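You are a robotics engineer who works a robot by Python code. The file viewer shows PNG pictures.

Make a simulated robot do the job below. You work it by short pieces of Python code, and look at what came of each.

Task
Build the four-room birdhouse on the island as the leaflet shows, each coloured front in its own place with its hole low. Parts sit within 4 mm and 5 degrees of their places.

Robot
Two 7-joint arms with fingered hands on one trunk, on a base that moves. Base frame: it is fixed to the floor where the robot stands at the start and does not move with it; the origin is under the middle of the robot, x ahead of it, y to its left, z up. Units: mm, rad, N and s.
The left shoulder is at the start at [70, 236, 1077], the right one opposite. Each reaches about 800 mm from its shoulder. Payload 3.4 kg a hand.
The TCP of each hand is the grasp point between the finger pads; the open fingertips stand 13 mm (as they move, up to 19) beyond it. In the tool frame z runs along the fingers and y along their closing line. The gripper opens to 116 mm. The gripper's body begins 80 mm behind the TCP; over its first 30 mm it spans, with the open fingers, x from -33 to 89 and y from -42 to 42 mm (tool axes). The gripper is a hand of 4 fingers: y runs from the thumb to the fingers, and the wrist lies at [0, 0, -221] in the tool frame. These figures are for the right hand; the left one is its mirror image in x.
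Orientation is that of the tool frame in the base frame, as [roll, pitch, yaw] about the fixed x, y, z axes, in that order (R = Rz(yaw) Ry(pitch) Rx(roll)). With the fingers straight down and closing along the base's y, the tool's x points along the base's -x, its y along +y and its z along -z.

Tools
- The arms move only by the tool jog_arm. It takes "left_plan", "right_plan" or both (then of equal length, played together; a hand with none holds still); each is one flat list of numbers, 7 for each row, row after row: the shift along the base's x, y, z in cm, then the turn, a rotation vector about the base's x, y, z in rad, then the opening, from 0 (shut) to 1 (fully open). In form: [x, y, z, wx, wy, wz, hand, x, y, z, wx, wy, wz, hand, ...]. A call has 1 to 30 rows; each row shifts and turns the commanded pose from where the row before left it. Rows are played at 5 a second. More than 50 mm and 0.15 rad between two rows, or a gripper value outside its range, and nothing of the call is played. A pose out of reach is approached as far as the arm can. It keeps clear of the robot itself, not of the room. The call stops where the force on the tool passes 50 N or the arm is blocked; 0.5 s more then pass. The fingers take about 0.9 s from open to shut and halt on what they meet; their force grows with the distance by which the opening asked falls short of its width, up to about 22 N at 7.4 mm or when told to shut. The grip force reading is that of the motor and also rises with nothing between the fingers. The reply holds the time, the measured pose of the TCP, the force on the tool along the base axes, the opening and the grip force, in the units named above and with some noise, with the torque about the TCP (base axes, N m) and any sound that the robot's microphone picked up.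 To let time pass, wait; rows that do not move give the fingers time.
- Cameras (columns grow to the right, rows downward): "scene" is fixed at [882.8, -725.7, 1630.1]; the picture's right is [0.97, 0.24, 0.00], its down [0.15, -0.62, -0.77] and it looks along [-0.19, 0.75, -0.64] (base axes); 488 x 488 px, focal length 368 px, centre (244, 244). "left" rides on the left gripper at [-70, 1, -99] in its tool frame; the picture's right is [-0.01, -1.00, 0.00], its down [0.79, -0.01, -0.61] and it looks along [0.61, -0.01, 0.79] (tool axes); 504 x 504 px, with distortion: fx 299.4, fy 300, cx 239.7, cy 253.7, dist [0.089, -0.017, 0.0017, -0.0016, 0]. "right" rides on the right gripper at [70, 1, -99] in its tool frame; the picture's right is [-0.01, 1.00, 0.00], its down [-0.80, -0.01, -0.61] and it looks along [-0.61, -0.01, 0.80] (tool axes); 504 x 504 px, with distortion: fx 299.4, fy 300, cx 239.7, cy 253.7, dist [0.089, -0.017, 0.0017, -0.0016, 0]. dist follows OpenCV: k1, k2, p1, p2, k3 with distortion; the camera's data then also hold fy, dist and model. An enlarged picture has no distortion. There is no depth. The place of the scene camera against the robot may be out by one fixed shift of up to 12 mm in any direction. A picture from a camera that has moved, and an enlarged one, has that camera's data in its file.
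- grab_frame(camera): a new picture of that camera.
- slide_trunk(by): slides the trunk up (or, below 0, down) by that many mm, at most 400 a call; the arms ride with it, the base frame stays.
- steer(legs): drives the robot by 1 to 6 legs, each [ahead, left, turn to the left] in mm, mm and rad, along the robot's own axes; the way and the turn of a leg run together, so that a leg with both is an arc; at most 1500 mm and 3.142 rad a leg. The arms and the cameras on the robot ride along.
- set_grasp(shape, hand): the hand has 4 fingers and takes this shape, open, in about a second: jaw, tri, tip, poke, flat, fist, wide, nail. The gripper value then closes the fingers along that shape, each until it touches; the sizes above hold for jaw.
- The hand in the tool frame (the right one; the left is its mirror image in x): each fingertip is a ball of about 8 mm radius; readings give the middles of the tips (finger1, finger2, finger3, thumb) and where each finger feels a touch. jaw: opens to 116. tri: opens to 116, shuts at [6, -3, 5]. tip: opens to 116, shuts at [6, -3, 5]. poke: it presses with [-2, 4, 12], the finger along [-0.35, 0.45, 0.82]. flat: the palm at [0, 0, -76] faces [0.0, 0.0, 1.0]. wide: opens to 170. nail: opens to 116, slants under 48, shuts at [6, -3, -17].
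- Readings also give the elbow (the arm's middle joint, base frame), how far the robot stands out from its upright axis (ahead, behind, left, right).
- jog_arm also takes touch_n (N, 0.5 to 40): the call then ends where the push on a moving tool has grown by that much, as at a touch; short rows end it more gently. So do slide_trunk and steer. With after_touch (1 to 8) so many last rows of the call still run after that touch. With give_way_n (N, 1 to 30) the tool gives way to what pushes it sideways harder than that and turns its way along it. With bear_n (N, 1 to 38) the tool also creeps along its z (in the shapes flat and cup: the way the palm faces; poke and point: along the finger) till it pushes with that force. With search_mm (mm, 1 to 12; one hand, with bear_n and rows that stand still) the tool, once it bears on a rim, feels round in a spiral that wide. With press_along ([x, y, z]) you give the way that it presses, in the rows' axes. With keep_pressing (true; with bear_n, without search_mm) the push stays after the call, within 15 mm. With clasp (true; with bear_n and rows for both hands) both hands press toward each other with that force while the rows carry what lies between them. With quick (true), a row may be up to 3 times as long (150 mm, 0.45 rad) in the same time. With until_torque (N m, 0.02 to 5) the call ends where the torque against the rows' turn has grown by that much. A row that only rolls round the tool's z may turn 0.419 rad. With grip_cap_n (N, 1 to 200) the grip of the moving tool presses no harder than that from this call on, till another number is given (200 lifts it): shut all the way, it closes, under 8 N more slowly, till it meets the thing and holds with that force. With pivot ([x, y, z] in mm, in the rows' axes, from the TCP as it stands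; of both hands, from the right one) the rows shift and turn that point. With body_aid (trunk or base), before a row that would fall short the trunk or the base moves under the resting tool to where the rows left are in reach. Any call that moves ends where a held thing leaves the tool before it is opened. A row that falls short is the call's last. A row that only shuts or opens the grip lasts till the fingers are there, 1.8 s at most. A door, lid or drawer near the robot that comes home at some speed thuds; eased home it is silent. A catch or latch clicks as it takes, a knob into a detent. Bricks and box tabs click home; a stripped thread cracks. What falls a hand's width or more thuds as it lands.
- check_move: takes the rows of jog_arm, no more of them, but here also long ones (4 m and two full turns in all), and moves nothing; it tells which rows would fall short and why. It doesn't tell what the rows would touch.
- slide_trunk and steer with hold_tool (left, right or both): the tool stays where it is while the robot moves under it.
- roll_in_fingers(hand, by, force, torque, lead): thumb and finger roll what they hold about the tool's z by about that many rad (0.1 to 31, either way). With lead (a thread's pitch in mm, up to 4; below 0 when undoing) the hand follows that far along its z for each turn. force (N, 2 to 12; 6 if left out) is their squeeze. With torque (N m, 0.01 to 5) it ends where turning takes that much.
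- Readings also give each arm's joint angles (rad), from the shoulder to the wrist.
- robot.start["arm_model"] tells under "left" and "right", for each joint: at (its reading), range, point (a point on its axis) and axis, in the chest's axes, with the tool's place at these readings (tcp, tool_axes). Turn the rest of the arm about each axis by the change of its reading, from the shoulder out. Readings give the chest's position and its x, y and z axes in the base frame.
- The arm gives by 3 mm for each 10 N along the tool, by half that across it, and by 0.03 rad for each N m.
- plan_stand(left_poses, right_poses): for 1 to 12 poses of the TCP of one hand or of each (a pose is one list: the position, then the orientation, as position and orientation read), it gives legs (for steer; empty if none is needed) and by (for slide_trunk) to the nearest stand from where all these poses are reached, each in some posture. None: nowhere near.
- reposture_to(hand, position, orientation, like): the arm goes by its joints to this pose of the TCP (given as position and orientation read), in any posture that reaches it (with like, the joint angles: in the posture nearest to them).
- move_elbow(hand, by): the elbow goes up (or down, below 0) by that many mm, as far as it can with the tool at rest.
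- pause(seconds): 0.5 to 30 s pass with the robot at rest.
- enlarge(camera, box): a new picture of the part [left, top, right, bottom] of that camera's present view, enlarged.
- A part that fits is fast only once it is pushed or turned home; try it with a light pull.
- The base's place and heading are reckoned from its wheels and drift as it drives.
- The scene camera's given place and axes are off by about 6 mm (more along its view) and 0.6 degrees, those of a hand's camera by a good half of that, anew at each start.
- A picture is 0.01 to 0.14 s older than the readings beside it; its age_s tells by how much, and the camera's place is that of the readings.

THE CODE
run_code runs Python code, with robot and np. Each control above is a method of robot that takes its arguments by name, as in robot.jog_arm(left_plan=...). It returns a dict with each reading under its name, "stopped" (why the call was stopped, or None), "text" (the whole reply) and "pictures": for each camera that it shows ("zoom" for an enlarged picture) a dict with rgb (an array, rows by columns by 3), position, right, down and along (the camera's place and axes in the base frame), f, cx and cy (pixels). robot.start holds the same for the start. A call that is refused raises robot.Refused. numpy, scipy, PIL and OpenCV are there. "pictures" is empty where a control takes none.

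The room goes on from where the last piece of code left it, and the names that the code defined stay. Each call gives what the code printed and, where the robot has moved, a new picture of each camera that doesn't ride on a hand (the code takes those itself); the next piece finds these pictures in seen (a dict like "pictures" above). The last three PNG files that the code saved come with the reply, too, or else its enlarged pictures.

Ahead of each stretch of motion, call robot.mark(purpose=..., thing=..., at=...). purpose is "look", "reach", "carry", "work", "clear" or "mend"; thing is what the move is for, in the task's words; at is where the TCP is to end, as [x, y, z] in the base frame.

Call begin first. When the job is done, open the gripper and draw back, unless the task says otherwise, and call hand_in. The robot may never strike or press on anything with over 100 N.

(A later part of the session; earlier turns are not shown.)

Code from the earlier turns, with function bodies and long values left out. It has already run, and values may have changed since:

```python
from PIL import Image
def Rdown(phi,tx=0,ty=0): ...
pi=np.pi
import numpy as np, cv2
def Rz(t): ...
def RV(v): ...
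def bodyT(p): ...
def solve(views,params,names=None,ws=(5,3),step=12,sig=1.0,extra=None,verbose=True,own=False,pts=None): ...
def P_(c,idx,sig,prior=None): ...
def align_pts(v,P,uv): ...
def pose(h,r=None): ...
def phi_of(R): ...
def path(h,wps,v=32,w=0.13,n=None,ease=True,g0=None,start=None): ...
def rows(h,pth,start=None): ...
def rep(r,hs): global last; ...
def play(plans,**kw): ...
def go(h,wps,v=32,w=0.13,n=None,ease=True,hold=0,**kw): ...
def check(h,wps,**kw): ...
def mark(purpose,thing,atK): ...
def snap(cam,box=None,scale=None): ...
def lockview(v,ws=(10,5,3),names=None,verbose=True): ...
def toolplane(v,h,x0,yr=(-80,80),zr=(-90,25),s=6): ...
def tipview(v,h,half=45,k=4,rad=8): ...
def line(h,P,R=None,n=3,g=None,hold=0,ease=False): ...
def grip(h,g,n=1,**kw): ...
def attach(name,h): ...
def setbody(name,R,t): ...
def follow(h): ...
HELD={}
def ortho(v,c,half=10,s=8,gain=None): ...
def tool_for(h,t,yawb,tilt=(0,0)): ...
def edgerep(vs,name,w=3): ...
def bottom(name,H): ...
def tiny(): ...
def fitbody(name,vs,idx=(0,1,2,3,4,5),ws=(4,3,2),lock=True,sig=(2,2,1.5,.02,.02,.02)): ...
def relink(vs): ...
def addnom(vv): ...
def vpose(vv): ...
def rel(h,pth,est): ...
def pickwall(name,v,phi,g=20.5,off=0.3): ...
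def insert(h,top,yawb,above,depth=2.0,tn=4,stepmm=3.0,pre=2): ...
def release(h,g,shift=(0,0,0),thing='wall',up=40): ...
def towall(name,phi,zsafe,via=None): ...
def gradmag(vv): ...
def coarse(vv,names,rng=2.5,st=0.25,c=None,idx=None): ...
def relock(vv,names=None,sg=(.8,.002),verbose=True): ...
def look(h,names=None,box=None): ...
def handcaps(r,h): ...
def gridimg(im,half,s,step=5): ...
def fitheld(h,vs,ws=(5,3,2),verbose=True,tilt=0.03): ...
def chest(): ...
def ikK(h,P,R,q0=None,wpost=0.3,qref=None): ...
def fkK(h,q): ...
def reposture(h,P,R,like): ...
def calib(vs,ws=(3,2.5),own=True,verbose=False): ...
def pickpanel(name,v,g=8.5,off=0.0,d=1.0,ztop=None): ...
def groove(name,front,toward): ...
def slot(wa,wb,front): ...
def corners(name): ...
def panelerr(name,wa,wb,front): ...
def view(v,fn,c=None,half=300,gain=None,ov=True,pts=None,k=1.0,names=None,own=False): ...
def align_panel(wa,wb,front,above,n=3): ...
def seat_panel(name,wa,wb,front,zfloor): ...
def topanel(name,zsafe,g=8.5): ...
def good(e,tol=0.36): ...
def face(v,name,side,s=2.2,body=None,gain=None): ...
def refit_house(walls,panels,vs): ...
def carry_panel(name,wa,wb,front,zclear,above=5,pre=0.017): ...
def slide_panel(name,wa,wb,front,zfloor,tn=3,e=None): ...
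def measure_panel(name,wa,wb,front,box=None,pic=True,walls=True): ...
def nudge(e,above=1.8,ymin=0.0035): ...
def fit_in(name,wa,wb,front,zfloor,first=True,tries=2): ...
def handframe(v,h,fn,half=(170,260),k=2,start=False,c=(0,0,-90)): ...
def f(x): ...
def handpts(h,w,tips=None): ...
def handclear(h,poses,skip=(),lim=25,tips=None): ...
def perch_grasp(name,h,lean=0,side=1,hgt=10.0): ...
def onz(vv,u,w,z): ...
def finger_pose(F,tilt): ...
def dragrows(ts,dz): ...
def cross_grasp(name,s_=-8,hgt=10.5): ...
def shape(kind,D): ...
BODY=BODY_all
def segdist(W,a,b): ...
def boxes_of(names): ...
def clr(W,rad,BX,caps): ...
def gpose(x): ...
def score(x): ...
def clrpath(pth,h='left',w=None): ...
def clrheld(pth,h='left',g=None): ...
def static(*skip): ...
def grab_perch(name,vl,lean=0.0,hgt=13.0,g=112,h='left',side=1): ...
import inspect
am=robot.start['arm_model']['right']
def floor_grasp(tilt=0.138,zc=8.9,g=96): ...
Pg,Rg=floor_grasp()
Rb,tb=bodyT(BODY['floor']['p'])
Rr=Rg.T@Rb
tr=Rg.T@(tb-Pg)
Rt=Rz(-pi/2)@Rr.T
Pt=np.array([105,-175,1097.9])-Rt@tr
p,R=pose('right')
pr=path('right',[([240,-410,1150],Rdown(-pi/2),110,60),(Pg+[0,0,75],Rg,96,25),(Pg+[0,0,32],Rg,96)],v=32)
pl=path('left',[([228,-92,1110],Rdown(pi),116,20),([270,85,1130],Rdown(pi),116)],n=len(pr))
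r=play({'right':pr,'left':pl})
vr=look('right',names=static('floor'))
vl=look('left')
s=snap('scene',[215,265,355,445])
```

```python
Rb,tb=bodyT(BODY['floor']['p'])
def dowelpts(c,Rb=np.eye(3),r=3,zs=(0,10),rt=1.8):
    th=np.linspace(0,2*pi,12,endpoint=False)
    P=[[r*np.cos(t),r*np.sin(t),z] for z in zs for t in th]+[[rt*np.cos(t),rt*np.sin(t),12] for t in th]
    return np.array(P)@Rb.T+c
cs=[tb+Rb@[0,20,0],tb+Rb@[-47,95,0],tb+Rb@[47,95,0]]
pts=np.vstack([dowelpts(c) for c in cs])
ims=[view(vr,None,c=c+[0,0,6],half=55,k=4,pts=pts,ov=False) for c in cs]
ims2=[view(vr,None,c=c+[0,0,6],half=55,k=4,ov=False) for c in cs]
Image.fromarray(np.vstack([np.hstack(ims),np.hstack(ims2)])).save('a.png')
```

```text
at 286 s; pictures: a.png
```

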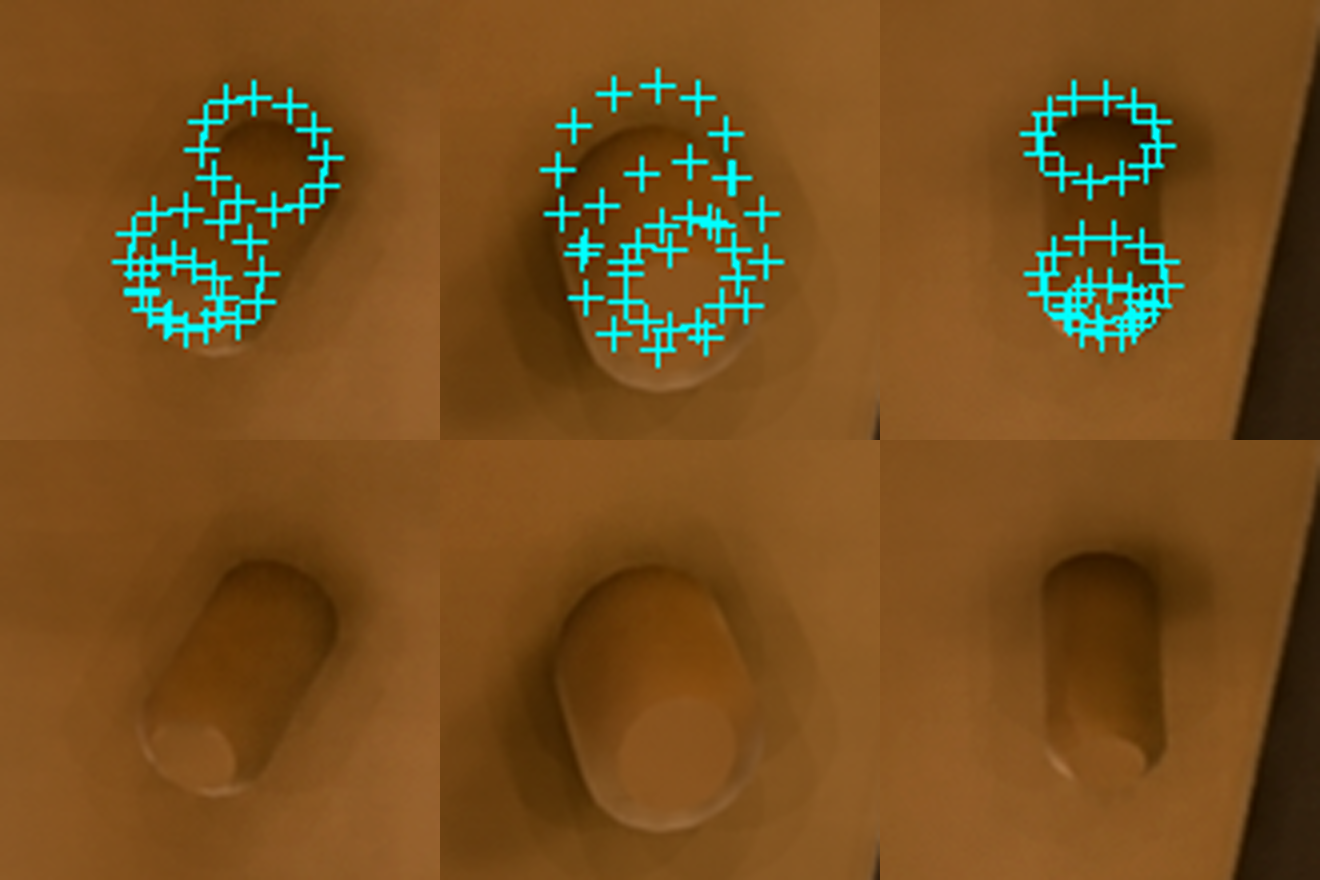

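```python
Pg,Rg=floor_grasp();pe,Re=vpose(vr);est=(pe+[0.3,-1.35,0],Re)
pth=rel('right',[(Pg+[0,0,d],Rg,96) for d in (28,23.5,19,14.5,10,6,3,0.6)],est)
r=play({'right':pth},touch_n=2.5);rep(r,['right']);print(r['right_fingertips'],r.get('right_touch'))
vr=look('right')
print(Pg)
pts=np.vstack([dowelpts(c) for c in cs])
view(vr,'a.png',k=0.7)
s=snap('scene',[215,285,305,375]);view(s,'b.png',k=1.2,ov=False)
ims=[view(vr,None,c=c+[0,0,6],half=80,k=3,pts=pts[::3],ov=False) for c in cs]
Image.fromarray(np.hstack(ims)).save('c.png')
```

```text
t 288.7 stopped: None
 right K=[ 275.2 -366.   960.6] phi=-1.5575 tilt=[   2.8 -138.1] F=[-1.   0.4  0.3] T=[ 0.04  0.01 -0.03] w=96.2 g=0.2 q=[ 1.33  0.46 -2.04  1.1   1.52 -0.85 -2.4 ]
   ["right joints allow a turn about the tool's z of: [5.411, -0.524]"]
t 288.7 stopped: None
 right K=[ 275.2 -366.   960.6] phi=-1.5575 tilt=[   2.8 -138.1] F=[-1.   0.4  0.3] T=[ 0.04  0.01 -0.03] w=96.2 g=0.2 q=[ 1.33  0.46 -2.04  1.1   1.52 -0.85 -2.4 ]
   ["right joints allow a turn about the tool's z of: [5.411, -0.524]"]
[[18.8, 55.4, 5.1], [-19.4, 55.9, 5.2], [-18.9, -55.9, 5.3], [19.5, -56.2, 5.1]] None
  right n 57 med 0.12 in1px 0.93
  visual pose [ 275.38 -366.39  959.85] vs reading [ 0.16 -0.38 -0.76] [-1.46  0.69 -1.39]
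[ 276.36 -366.87  958.47]
at 289 s; pictures: scene, a.png, b.png, c.png
```

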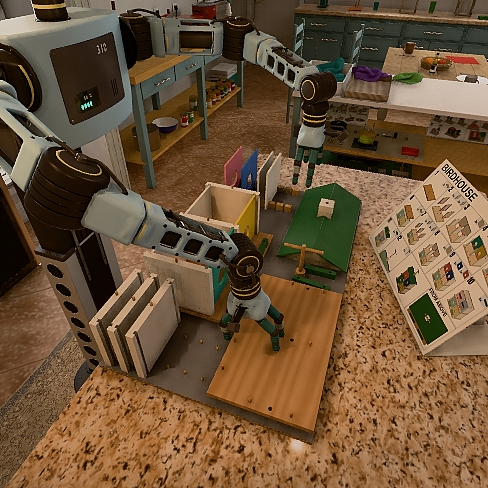

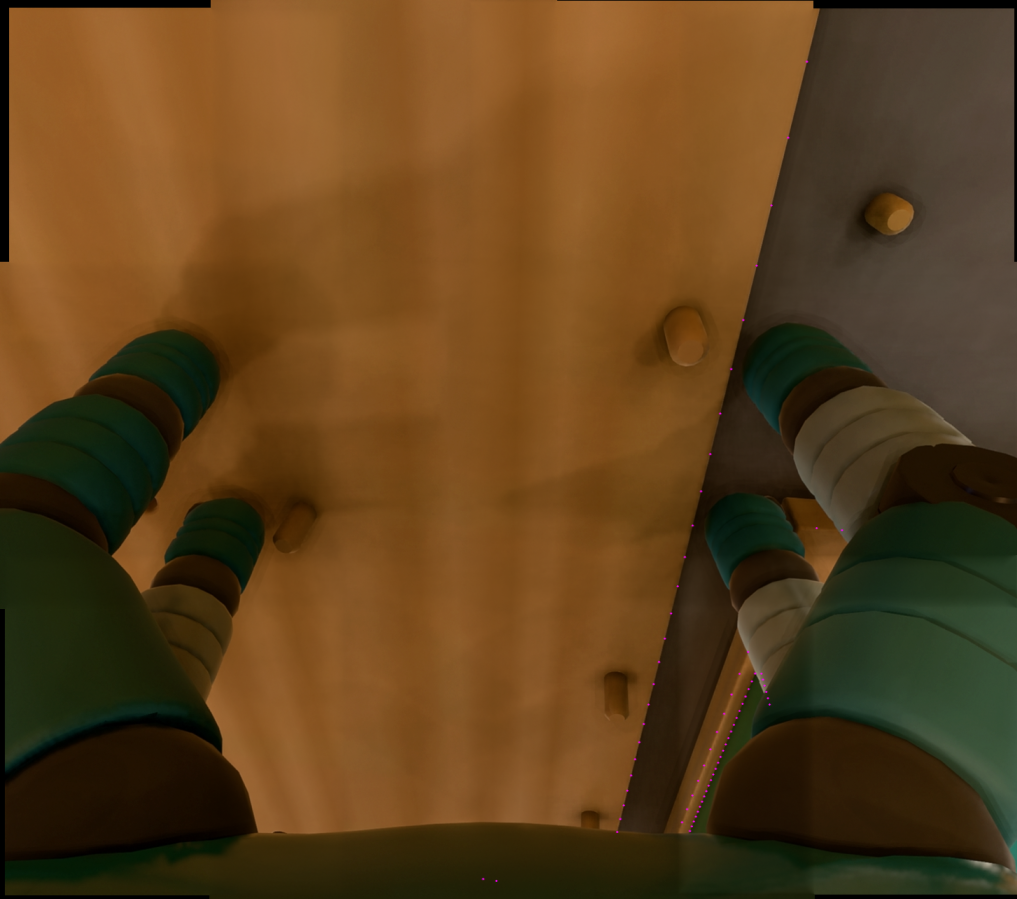

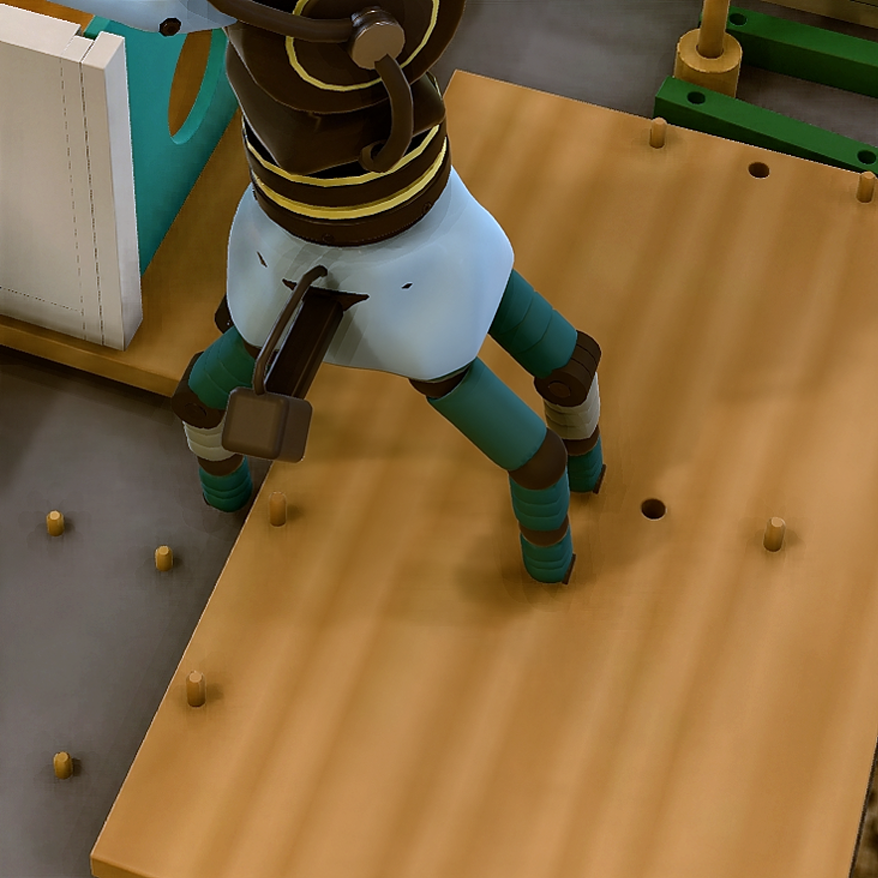

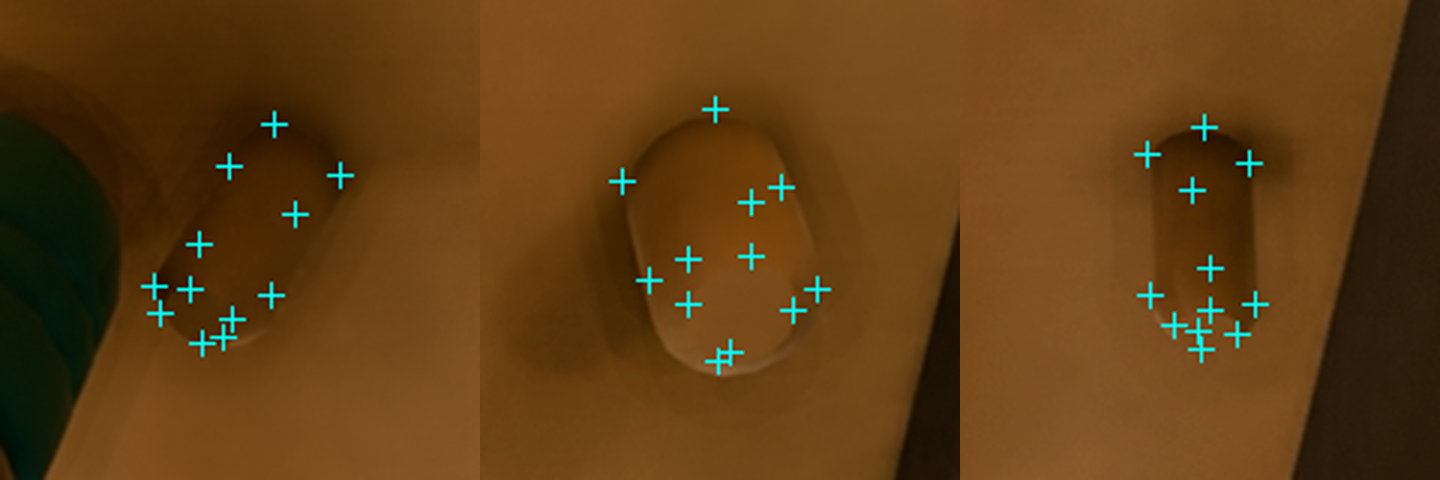

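```python
p,R=pose('right');P=p+[0.6,0,-1.5]
r=play({'right':[(P,R,96),(P,R,92),(P,R,88),(P,R,84),(P,R,80),(P,R,80),(P,R,80)]});rep(r,['right']);print(r['right_fingertips'],r.get('right_touch'))
vr=look('right',names=static('floor'))
s=snap('scene',[215,265,355,445])
fitbody('floor',[vr,s],lock=False,idx=(0,1,2,5))
view(vr,'a.png',k=0.7)
ims=[view(vr,None,c=c+[0,0,6],half=90,k=3,ov=False) for c in cs]
Image.fromarray(np.hstack(ims)).save('c.png')
```

```text
t 291.1 stopped: None
 right K=[ 274.1 -367.2  958.8] phi=-1.5665 tilt=[  -3.3 -144.1] F=[-1.8 -0.9  2.3] T=[-0.04  0.02 -0.08] w=76.0 g=1.7 q=[ 1.33  0.46 -2.04  1.1   1.51 -0.85 -2.39]
   ["right joints allow a turn about the tool's z of: [5.411, -0.524]", 'right_mean force=[-2.84, -0.54, 2.08]', 'right_touch=[[18.8, 41.5, 6.1], [-19.2, 43.1, 5.8], [-18.8, -46.5, 2.2], [18.5, -43.6, 12.7]]']
t 291.1 stopped: None
 right K=[ 274.1 -367.2  958.8] phi=-1.5665 tilt=[  -3.3 -144.1] F=[-1.8 -0.9  2.3] T=[-0.04  0.02 -0.08] w=76.0 g=1.7 q=[ 1.33  0.46 -2.04  1.1   1.51 -0.85 -2.39]
   ["right joints allow a turn about the tool's z of: [5.411, -0.524]", 'right_mean force=[-2.84, -0.54, 2.08]', 'right_touch=[[18.8, 41.5, 6.1], [-19.2, 43.1, 5.8], [-18.8, -46.5, 2.2], [18.5, -43.6, 12.7]]']
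[[18.5, 49.6, 4.8], [-18.4, 48.3, 5.3], [-19.4, -53.6, 4.9], [17.9, -39.7, 4.0]] [[18.8, 41.5, 6.1], [-19.2, 43.1, 5.8], [-18.8, -46.5, 2.2], [18.5, -43.6, 12.7]]
  right n 26 med 0.19 in1px 0.92
  visual pose [ 274.49 -367.23  959.1 ] vs reading [0.44 0.01 0.3 ] [-0.2  -0.62  1.81]
  right n 24 med 0.19 in1px 1.0
  scene n 132 med 0.23 in1px 0.99
floor [ 339.12 -347.2   951.99    0.      0.   1588.69] +- [0.09 0.21 0.33 0.7 ]
at 291 s; pictures: scene, a.png, c.png
```

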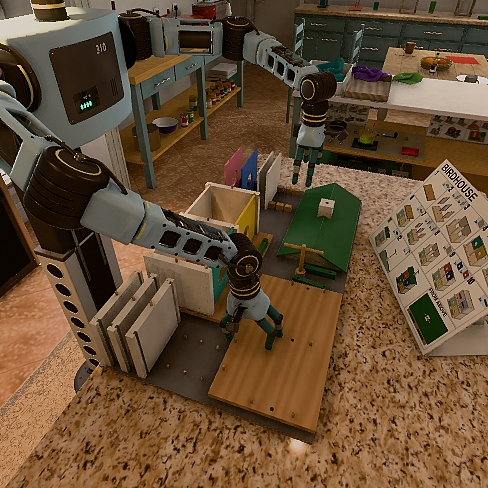

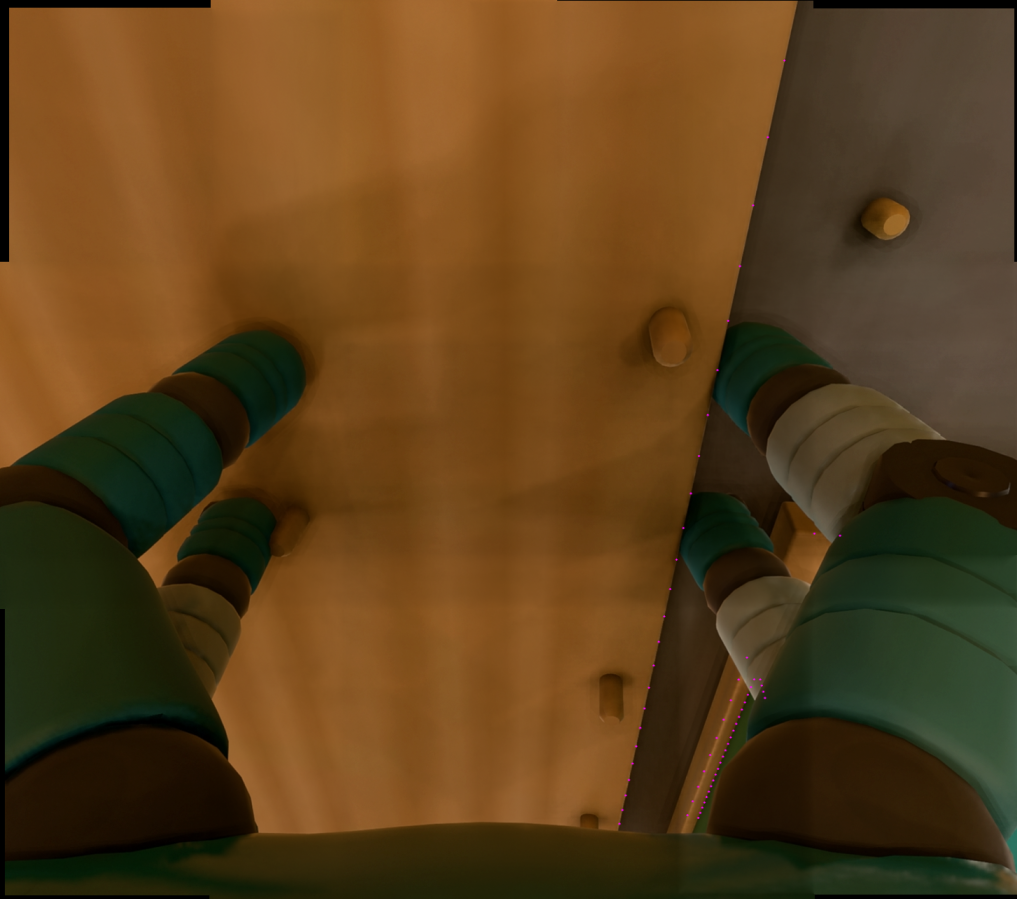

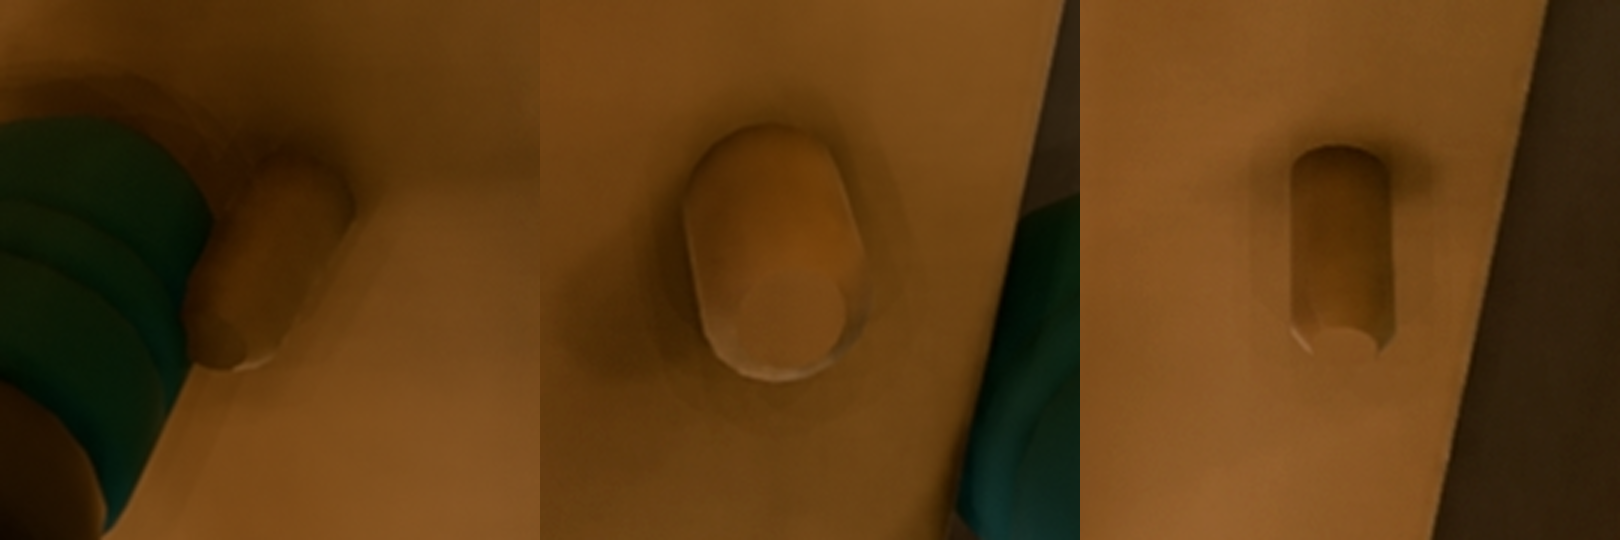

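```python
attach('floor','right')
p,R=pose('right');mark('carry','mid floor',Pt)
r=play({'right':[(p+[0.5,0,d],R,80) for d in (1.5,4,7,10,10,10)]});follow('right');rep(r,['right']);print(r['right_fingertips'],r.get('right_touch'))
vr=look('right',names=static('floor'))
s=snap('scene',[195,255,365,445])
fitheld('right',[vr,s],ws=(10,6,3,2),tilt=0.06)
view(vr,'a.png',k=0.7);view(s,'b.png',k=0.9)
```

```text
t 292.2 stopped: stopped in row 4 (right hand): the held thing left the tool; the commanded pose is now the measured one
 right K=[ 275.7 -366.1  962.7] phi=-1.5595 tilt=[   2.6 -139.1] F=[-0.4  0.2  1.7] T=[-0.03 -0.01 -0.05] w=80.6 g=0.2 q=[ 1.33  0.47 -2.04  1.11  1.52 -0.86 -2.4 ]
   ["right joints allow a turn about the tool's z of: [5.411, -0.524]", 'right_touch=[[18.8, 42.1, 5.0], [-19.4, 42.7, 5.0], [-19.3, -46.0, 4.5], None]']
t 292.2 stopped: stopped in row 4 (right hand): the held thing left the tool; the commanded pose is now the measured one
 right K=[ 275.7 -366.1  962.7] phi=-1.5595 tilt=[   2.6 -139.1] F=[-0.4  0.2  1.7] T=[-0.03 -0.01 -0.05] w=80.6 g=0.2 q=[ 1.33  0.47 -2.04  1.11  1.52 -0.86 -2.4 ]
   ["right joints allow a turn about the tool's z of: [5.411, -0.524]", 'right_touch=[[18.8, 42.1, 5.0], [-19.4, 42.7, 5.0], [-19.3, -46.0, 4.5], None]']
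[[18.8, 50.0, 5.6], [-19.1, 50.1, 3.6], [-19.4, -52.5, 4.1], [17.9, -47.8, 3.6]] [[18.8, 42.1, 5.0], [-19.4, 42.7, 5.0], [-19.3, -46.0, 4.5], None]
  right n 29 med 0.1 in1px 1.0
  visual pose [ 275.5 -366.7  962.4] vs reading [-0.24 -0.64 -0.3 ] [ 1.18 -1.85 -1.76]
  right n 23 med 0.07 in1px 1.0
  scene n 132 med 0.11 in1px 0.98
floor pose [ 339.27 -347.38  952.27   -1.19    0.75 1588.84] change [-1.36 -1.86 -3.39 -6.13 -4.3  -6.84] +- [0.1  0.3  0.45 1.28 2.98 0.73]
at 292 s; pictures: scene, a.png, b.png
```

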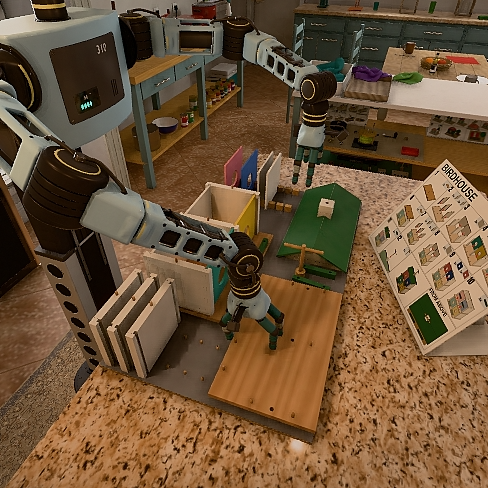

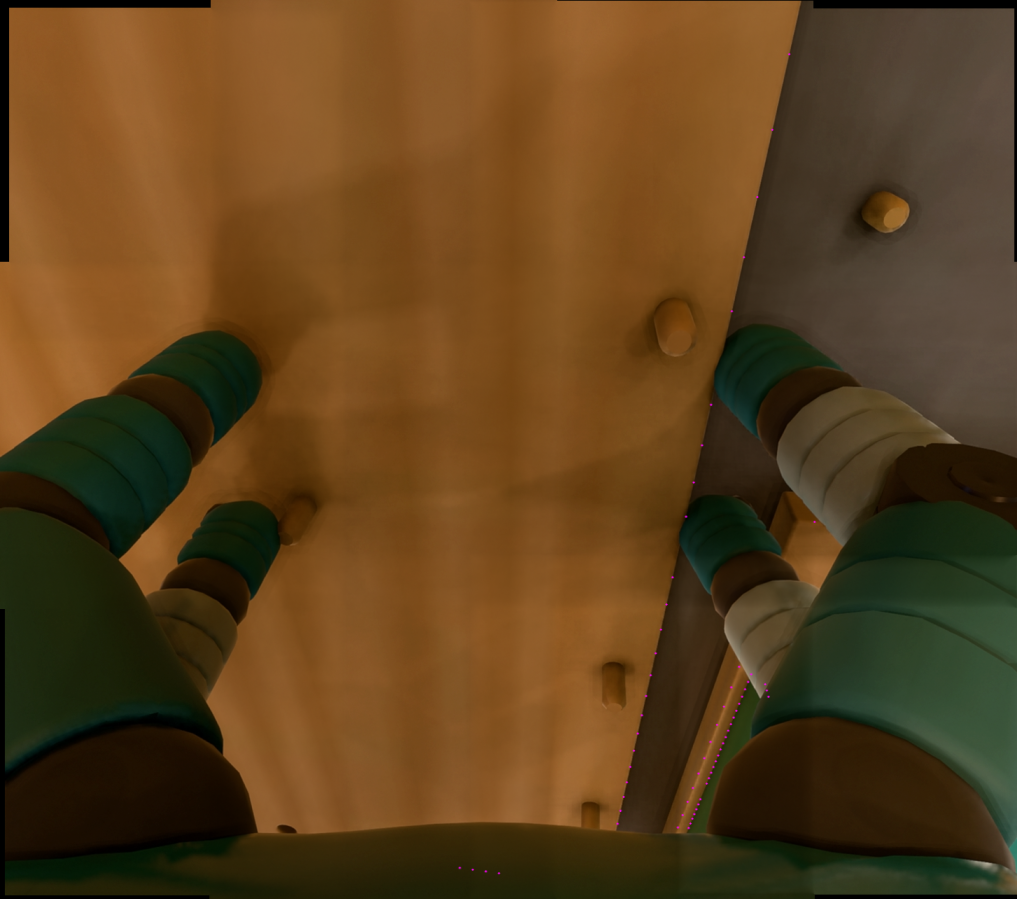

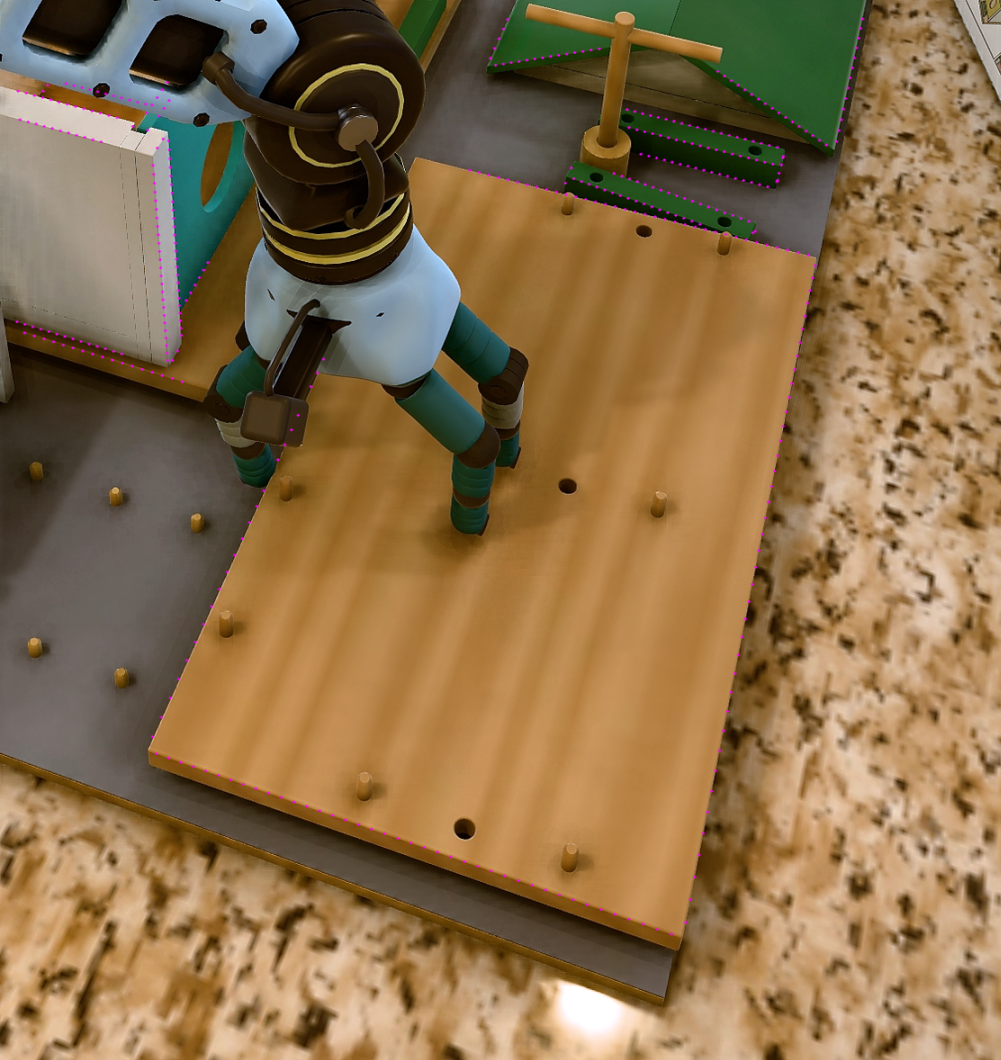

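```python
HELD.pop('right');BODY['floor']['p'][:]=[339.25,-347.3,951.85,0,0,1.5888]
def floor_grasp(tilt=0.138,zc=8.7,roll=0.05):
    Rb,tb=bodyT(BODY['floor']['p'])
    cd=tb+Rb@[0,20-3-8,zc]; ce=tb+Rb@[0,105+8,zc-104*np.tan(tilt)]
    R=RV(-Rb[:,0]*tilt)@Rdown(BODY['floor']['p'][5]-pi)@RV([0,-roll,0])
    return (cd+ce)/2-R@[19,0,5],R
Pg,Rg=floor_grasp();print(Pg,[(Pg+Rg@[x,y,5]).round(1) for x in (-19,19) for y in (-55.5,55.5)])
for g in (93,95,97): print(g,handclear('right',[(Pg,Rg,g)]))
print(handpts('right',95))
tiny()
```

```text
[ 277.11 -329.69  959.21] [array([ 332.3, -309.5,  962.8]), array([ 222.4, -311.4,  947.6]), array([ 333.2, -347.4,  961. ]), array([ 223.3, -349.4,  945.7])]
93 {'tray': 11.8, 'base': 5.5, 'floor': 1.0, 'c1': 2.9}
95 {'tray': 11.7, 'base': 4.6, 'floor': 1.1, 'c1': 2.4}
97 {'tray': 11.6, 'base': 3.6, 'floor': 1.3, 'c1': 1.9}
(array([[ -19.  ,  -55.5 ,    5.  ],
       [ -19.  ,  -64.16,  -44.75],
       [ -19.  ,  -56.74,   -2.11],
       ...,
       [   0.  ,    0.  , -195.  ],
       [   0.  ,    0.  , -207.  ],
       [   0.  ,    0.  , -219.  ]], shape=(521, 3)), array([ 8.  , 11.  ,  8.36, 11.  ,  8.71, 11.  ,  9.07, 11.  ,  9.43, 11.  ,  9.79, 11.  , 10.14, 11.  , 10.5 , 11.  ,  8.  , 11.  ,  8.36, 11.  ,
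        8.71, 11.  ,  9.07, 11.  ,  9.43, 11.  ,  9.79, 11.  , 10.14, 11.  , 10.5 , 11.  ,  8.  , 11.  ,  8.36, 11.  ,  8.71, 11.  ,  9.07, 11.  ,
        9.43, 11.  ,  9.79, 11.  , 10.14, 11.  , 10.5 , 11.  ,  8.  , 11.  ,  8.36, 11.  ,  8.71, 11.  ,  9.07, 11.  ,  9.43, 11.  ,  9.79, 11.  ,
       10.14, 11.  , 10.5 , 11.  ,  0.  ,  0.  ,  0.  ,  0.  ,  0.  ,  0.  ,  0.  ,  0.  ,  0.  ,  0.  ,  0.  ,  0.  ,  0.  ,  0.  ,  0.  ,  0.  ,
        0.  ,  0.  ,  0.  ,  0.  ,  0.  ,  0.  ,  0.  ,  0.  ,  0.  ,  0.  ,  0.  ,  0.  ,  0.  ,  0.  ,  0.  ,  0.  ,  0.  ,  0.  ,  0.  ,  0.  ,
        0.  ,  0.  ,  0.  ,  0.  ,  0.  ,  0.  ,  0.  ,  0.  ,  0.  ,  0.  ,  0.  ,  0.  ,  0.  ,  0.  ,  0.  ,  0.  ,  0.  ,  0.  ,  0.  ,  0.  ,
        0.  ,  0.  ,  0.  ,  0.  ,  0.  ,  0.  ,  0.  ,  0.  ,  0.  ,  0.  ,  0.  ,  0.  ,  0.  ,  0.  ,  0.  ,  0.  ,  0.  ,  0.  ,  0.  ,  0.  ,
        0.  ,  0.  ,  0.  ,  0.  ,  0.  ,  0.  ,  0.  ,  0.  ,  0.  ,  0.  ,  0.  ,  0.  ,  0.  ,  0.  ,  0.  ,  0.  ,  0.  ,  0.  ,  0.  ,  0.  ,
        0.  ,  0.  ,  0.  ,  0.  ,  0.  ,  0.  ,  0.  ,  0.  ,  0.  ,  0.  ,  0.  ,  0.  ,  0.  ,  0.  ,  0.  ,  0.  ,  0.  ,  0.  ,  0.  ,  0.  ,
        0.  ,  0.  ,  0.  ,  0.  ,  0.  ,  0.  ,  0.  ,  0.  ,  0.  ,  0.  ,  0.  ,  0.  ,  0.  ,  0.  ,  0.  ,  0.  ,  0.  ,  0.  ,  0.  ,  0.  ,
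        0.  ,  0.  ,  0.  ,  0.  ,  0.  ,  0.  ,  0.  ,  0.  ,  0.  ,  0.  ,  0.  ,  0.  ,  0.  ,  0.  ,  0.  ,  0.  ,  0.  ,  0.  ,  0.  ,  0.  ,
        0.  ,  0.  ,  0.  ,  0.  ,  0.  ,  0.  ,  0.  ,  0.  ,  0.  ,  0.  ,  0.  ,  0.  ,  0.  ,  0.  ,  0.  ,  0.  ,  0.  ,  0.  ,  0.  ,  0.  ,
        0.  ,  0.  ,  0.  ,  0.  ,  0.  ,  0.  ,  0.  ,  0.  ,  0.  ,  0.  ,  0.  ,  0.  ,  0.  ,  0.  ,  0.  ,  0.  ,  0.  ,  0.  ,  0.  ,  0.  ,
        0.  ,  0.  ,  0.  ,  0.  ,  0.  ,  0.  ,  0.  ,  0.  ,  0.  ,  0.  ,  0.  ,  0.  ,  0.  ,  0.  ,  0.  ,  0.  ,  0.  ,  0.  ,  0.  ,  0.  ,
        0.  ,  0.  ,  0.  ,  0.  ,  0.  ,  0.  ,  0.  ,  0.  ,  0.  ,  0.  ,  0.  ,  0.  ,  0.  ,  0.  ,  0.  ,  0.  ,  0.  ,  0.  ,  0.  ,  0.  ,
        0.  ,  0.  ,  0.  ,  0.  ,  0.  ,  0.  ,  0.  ,  0.  ,  0.  ,  0.  ,  0.  ,  0.  ,  0.  ,  0.  ,  0.  ,  0.  ,  0.  ,  0.  ,  0.  ,  0.  ,
        0.  ,  0.  ,  0.  ,  0.  ,  0.  ,  0.  ,  0.  ,  0.  ,  0.  ,  0.  ,  0.  ,  0.  ,  0.  ,  0.  ,  0.  ,  0.  ,  0.  ,  0.  ,  0.  ,  0.  ,
        0.  ,  0.  ,  0.  ,  0.  ,  0.  ,  0.  ,  0.  ,  0.  ,  0.  ,  0.  ,  0.  ,  0.  ,  0.  ,  0.  ,  0.  ,  0.  ,  0.  ,  0.  ,  0.  ,  0.  ,
        0.  ,  0.  ,  0.  ,  0.  ,  0.  ,  0.  ,  0.  ,  0.  ,  0.  ,  0.  ,  0.  ,  0.  ,  0.  ,  0.  ,  0.  ,  0.  ,  0.  ,  0.  ,  0.  ,  0.  ,
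        0.  ,  0.  ,  0.  ,  0.  ,  0.  ,  0.  ,  0.  ,  0.  ,  0.  ,  0.  ,  0.  ,  0.  ,  0.  ,  0.  ,  0.  ,  0.  ,  0.  ,  0.  ,  0.  ,  0.  ,
        0.  ,  0.  ,  0.  ,  0.  ,  0.  ,  0.  ,  0.  ,  0.  ,  0.  ,  0.  ,  0.  ,  0.  ,  0.  ,  0.  ,  0.  ,  0.  ,  0.  ,  0.  ,  0.  ,  0.  ,
        0.  ,  0.  ,  0.  ,  0.  ,  0.  ,  0.  ,  0.  ,  0.  ,  0.  ,  0.  ,  0.  ,  0.  ,  0.  ,  0.  ,  0.  ,  0.  ,  0.  ,  0.  ,  0.  ,  0.  ,
        0.  ,  0.  ,  0.  ,  0.  ,  0.  ,  0.  ,  0.  ,  0.  ,  0.  ,  0.  ,  0.  ,  0.  ,  0.  ,  0.  ,  0.  ,  0.  ,  0.  ,  0.  ,  0.  ,  0.  ,
        0.  ,  0.  ,  0.  ,  0.  ,  0.  ,  0.  ,  0.  ,  0.  ,  0.  ,  0.  ,  0.  ,  0.  ,  0.  ,  0.  ,  0.  ,  0.  ,  0.  ,  0.  ,  0.  ,  0.  ,
        0.  ,  0.  ,  0.  ,  0.  ,  0.  ,  0.  ,  0.  ,  0.  ,  0.  ,  0.  ,  0.  ,  0.  ,  0.  ,  0.  ,  0.  ,  0.  ,  0.  ,  0.  ,  0.  ,  0.  ,
        0.  ,  0.  ,  0.  ,  0.  ,  0.  ,  0.  ,  0.  ,  0.  ,  0.  ,  0.  ,  0.  ,  0.  ,  0.  , 40.  , 40.  , 40.  , 40.  , 40.  , 40.  , 40.  ,
       40.  ]))
at 292 s; pictures: none.png
```

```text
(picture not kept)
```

```python
p,R=pose('right');est=(np.array([275.6,-366.6,962.5]),R)
mark('mend','mid floor',Pg)
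P0=np.array([276.9,-366.6,963.0])
pth=[(P0,R,95),(P0,R,95)]
pp=path('right',[(Pg+[0.2,0,3.5],Rg,95)],n=5,start=(P0,R),g0=95)
r=play({'right':rel('right',pth+pp+[(Pg+[0.2,0,1.2],Rg,95)],est)},touch_n=3);rep(r,['right']);print(r['right_fingertips'],r.get('right_touch'))
vr=look('right')
Rb,tb=bodyT(BODY['floor']['p']);cs=[tb+Rb@[0,20,0],tb+Rb@[-47,95,0],tb+Rb@[47,95,0]]
pts=np.vstack([dowelpts(c) for c in cs]);print(Pg)
view(vr,'a.png',k=0.7)
ims=[view(vr,None,c=c+[0,0,6],half=80,k=3,pts=pts[::3],ov=False) for c in cs]
Image.fromarray(np.hstack(ims)).save('c.png')
```

```text
t 295.1 stopped: None
 right K=[ 278.5 -330.2  959.4] phi=-1.5425 tilt=[  49.5 -139.8] F=[-0.5  0.2 -0.2] T=[-0.02 -0.    0.02] w=95.3 g=0.1 q=[ 1.3   0.4  -1.99  1.06  1.52 -0.85 -2.41]
   ["right joints allow a turn about the tool's z of: [5.411, -0.524]"]
t 295.1 stopped: None
 right K=[ 278.5 -330.2  959.4] phi=-1.5425 tilt=[  49.5 -139.8] F=[-0.5  0.2 -0.2] T=[-0.02 -0.    0.02] w=95.3 g=0.1 q=[ 1.3   0.4  -1.99  1.06  1.52 -0.85 -2.41]
   ["right joints allow a turn about the tool's z of: [5.411, -0.524]"]
[[18.5, 55.5, 5.4], [-19.2, 56.0, 5.0], [-18.8, -55.1, 4.7], [17.4, -56.3, 4.7]] None
  right n 84 med 0.18 in1px 0.95
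  visual pose [ 277.51 -329.79  959.66] vs reading [-1.02  0.37  0.26] [ 1.45 -0.16 -1.43]
[ 277.11 -329.69  959.21]
at 295 s; pictures: scene, a.png, c.png
```

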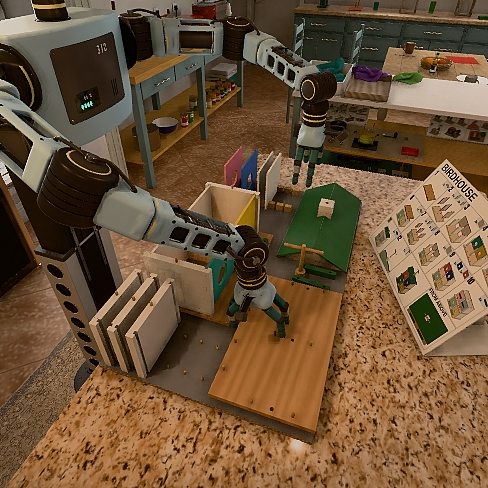

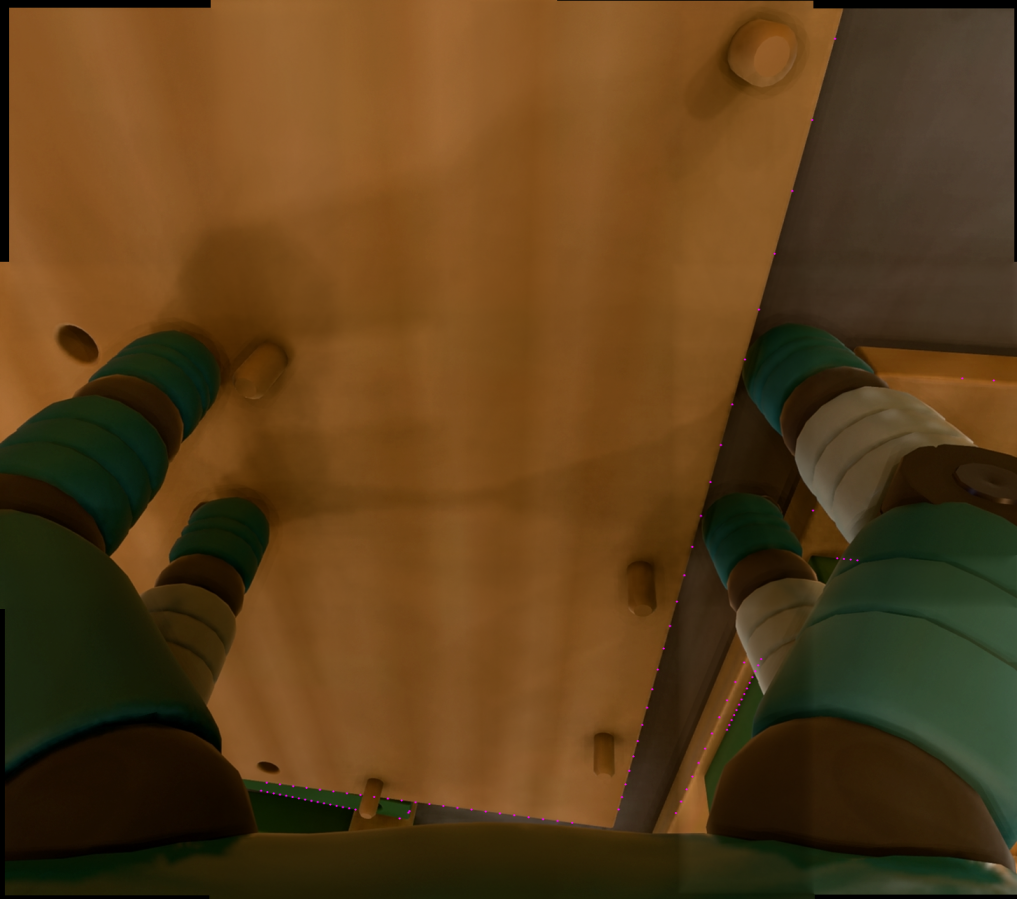

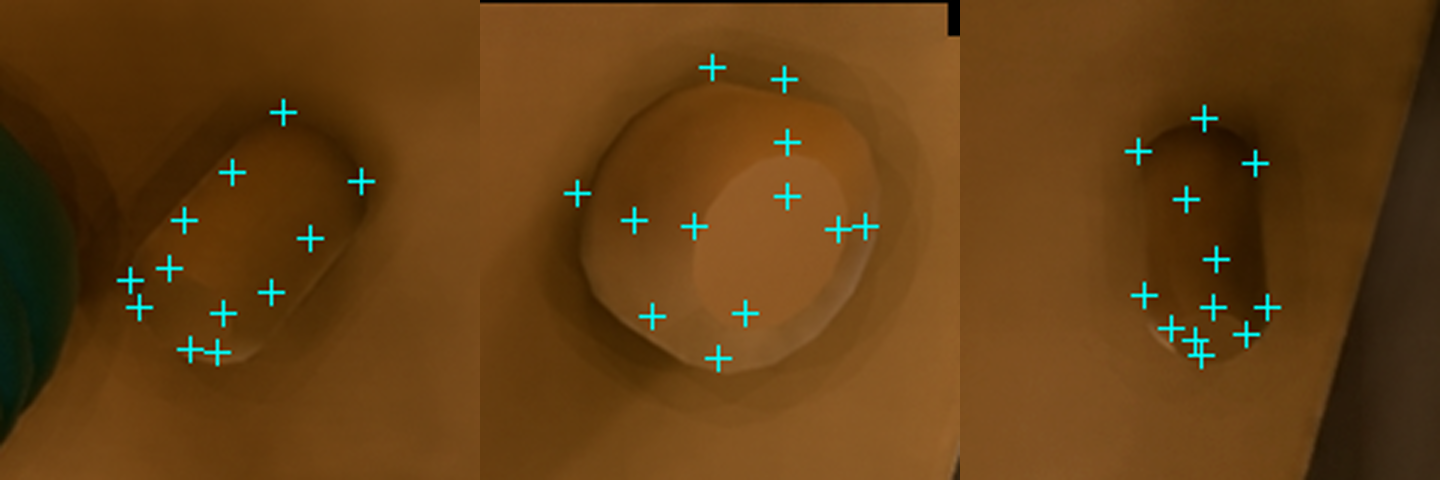

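```python
p,R=pose('right');P=p+[0,-0.4,-1.0]
mark('reach','mid floor',P)
r=play({'right':[(P,R,95),(P,R,91),(P,R,87),(P,R,83),(P,R,79),(P,R,79),(P,R,79)]});rep(r,['right']);print(r['right_fingertips'],r.get('right_touch'))
vr=look('right',names=static('floor'))
s=snap('scene',[195,255,365,445])
fitbody('floor',[vr,s],lock=False,idx=(0,1,2,3,4,5))
view(vr,'a.png',k=0.7)
ims=[view(vr,None,c=c+[0,0,6],half=90,k=3,ov=False) for c in cs]
Image.fromarray(np.hstack(ims)).save('c.png')
```

```text
t 297.4 stopped: None
 right K=[ 276.3 -328.   959.8] phi=-1.5385 tilt=[  58.1 -146.2] F=[-4.6  0.   3.7] T=[ 0.16 -0.28  0.24] w=83.7 g=13.9 q=[ 1.3   0.41 -1.99  1.06  1.52 -0.84 -2.41]
   ["right joints allow a turn about the tool's z of: [5.411, -0.524]", 'right_mean force=[-3.8, 0.36, 3.38]', 'right_touch=[[19.5, 43.3, 6.5], [-17.6, 42.4, 7.3], [-13.3, -43.2, 13.8], [18.8, -47.2, 3.2]]']
t 297.4 stopped: None
 right K=[ 276.3 -328.   959.8] phi=-1.5385 tilt=[  58.1 -146.2] F=[-4.6  0.   3.7] T=[ 0.16 -0.28  0.24] w=83.7 g=13.9 q=[ 1.3   0.41 -1.99  1.06  1.52 -0.84 -2.41]
   ["right joints allow a turn about the tool's z of: [5.411, -0.524]", 'right_mean force=[-3.8, 0.36, 3.38]', 'right_touch=[[19.5, 43.3, 6.5], [-17.6, 42.4, 7.3], [-13.3, -43.2, 13.8], [18.8, -47.2, 3.2]]']
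[[19.1, 48.6, 5.9], [-18.5, 47.1, 6.0], [-18.8, -39.2, 5.9], [19.0, -51.6, 4.8]] [[19.5, 43.3, 6.5], [-17.6, 42.4, 7.3], [-13.3, -43.2, 13.8], [18.8, -47.2, 3.2]]
  right n 47 med 0.31 in1px 0.87
  visual pose [ 276.68 -329.55  960.12] vs reading [ 0.39 -1.56  0.32] [-1.12 -0.04 -1.38]
  right n 47 med 0.16 in1px 1.0
  scene n 137 med 0.1 in1px 1.0
floor [ 341.7  -346.88  951.35    0.71    0.72 1580.41] +- [0.09 0.28 0.38 1.24 2.09 0.65]
at 297 s; pictures: scene, a.png, c.png
```

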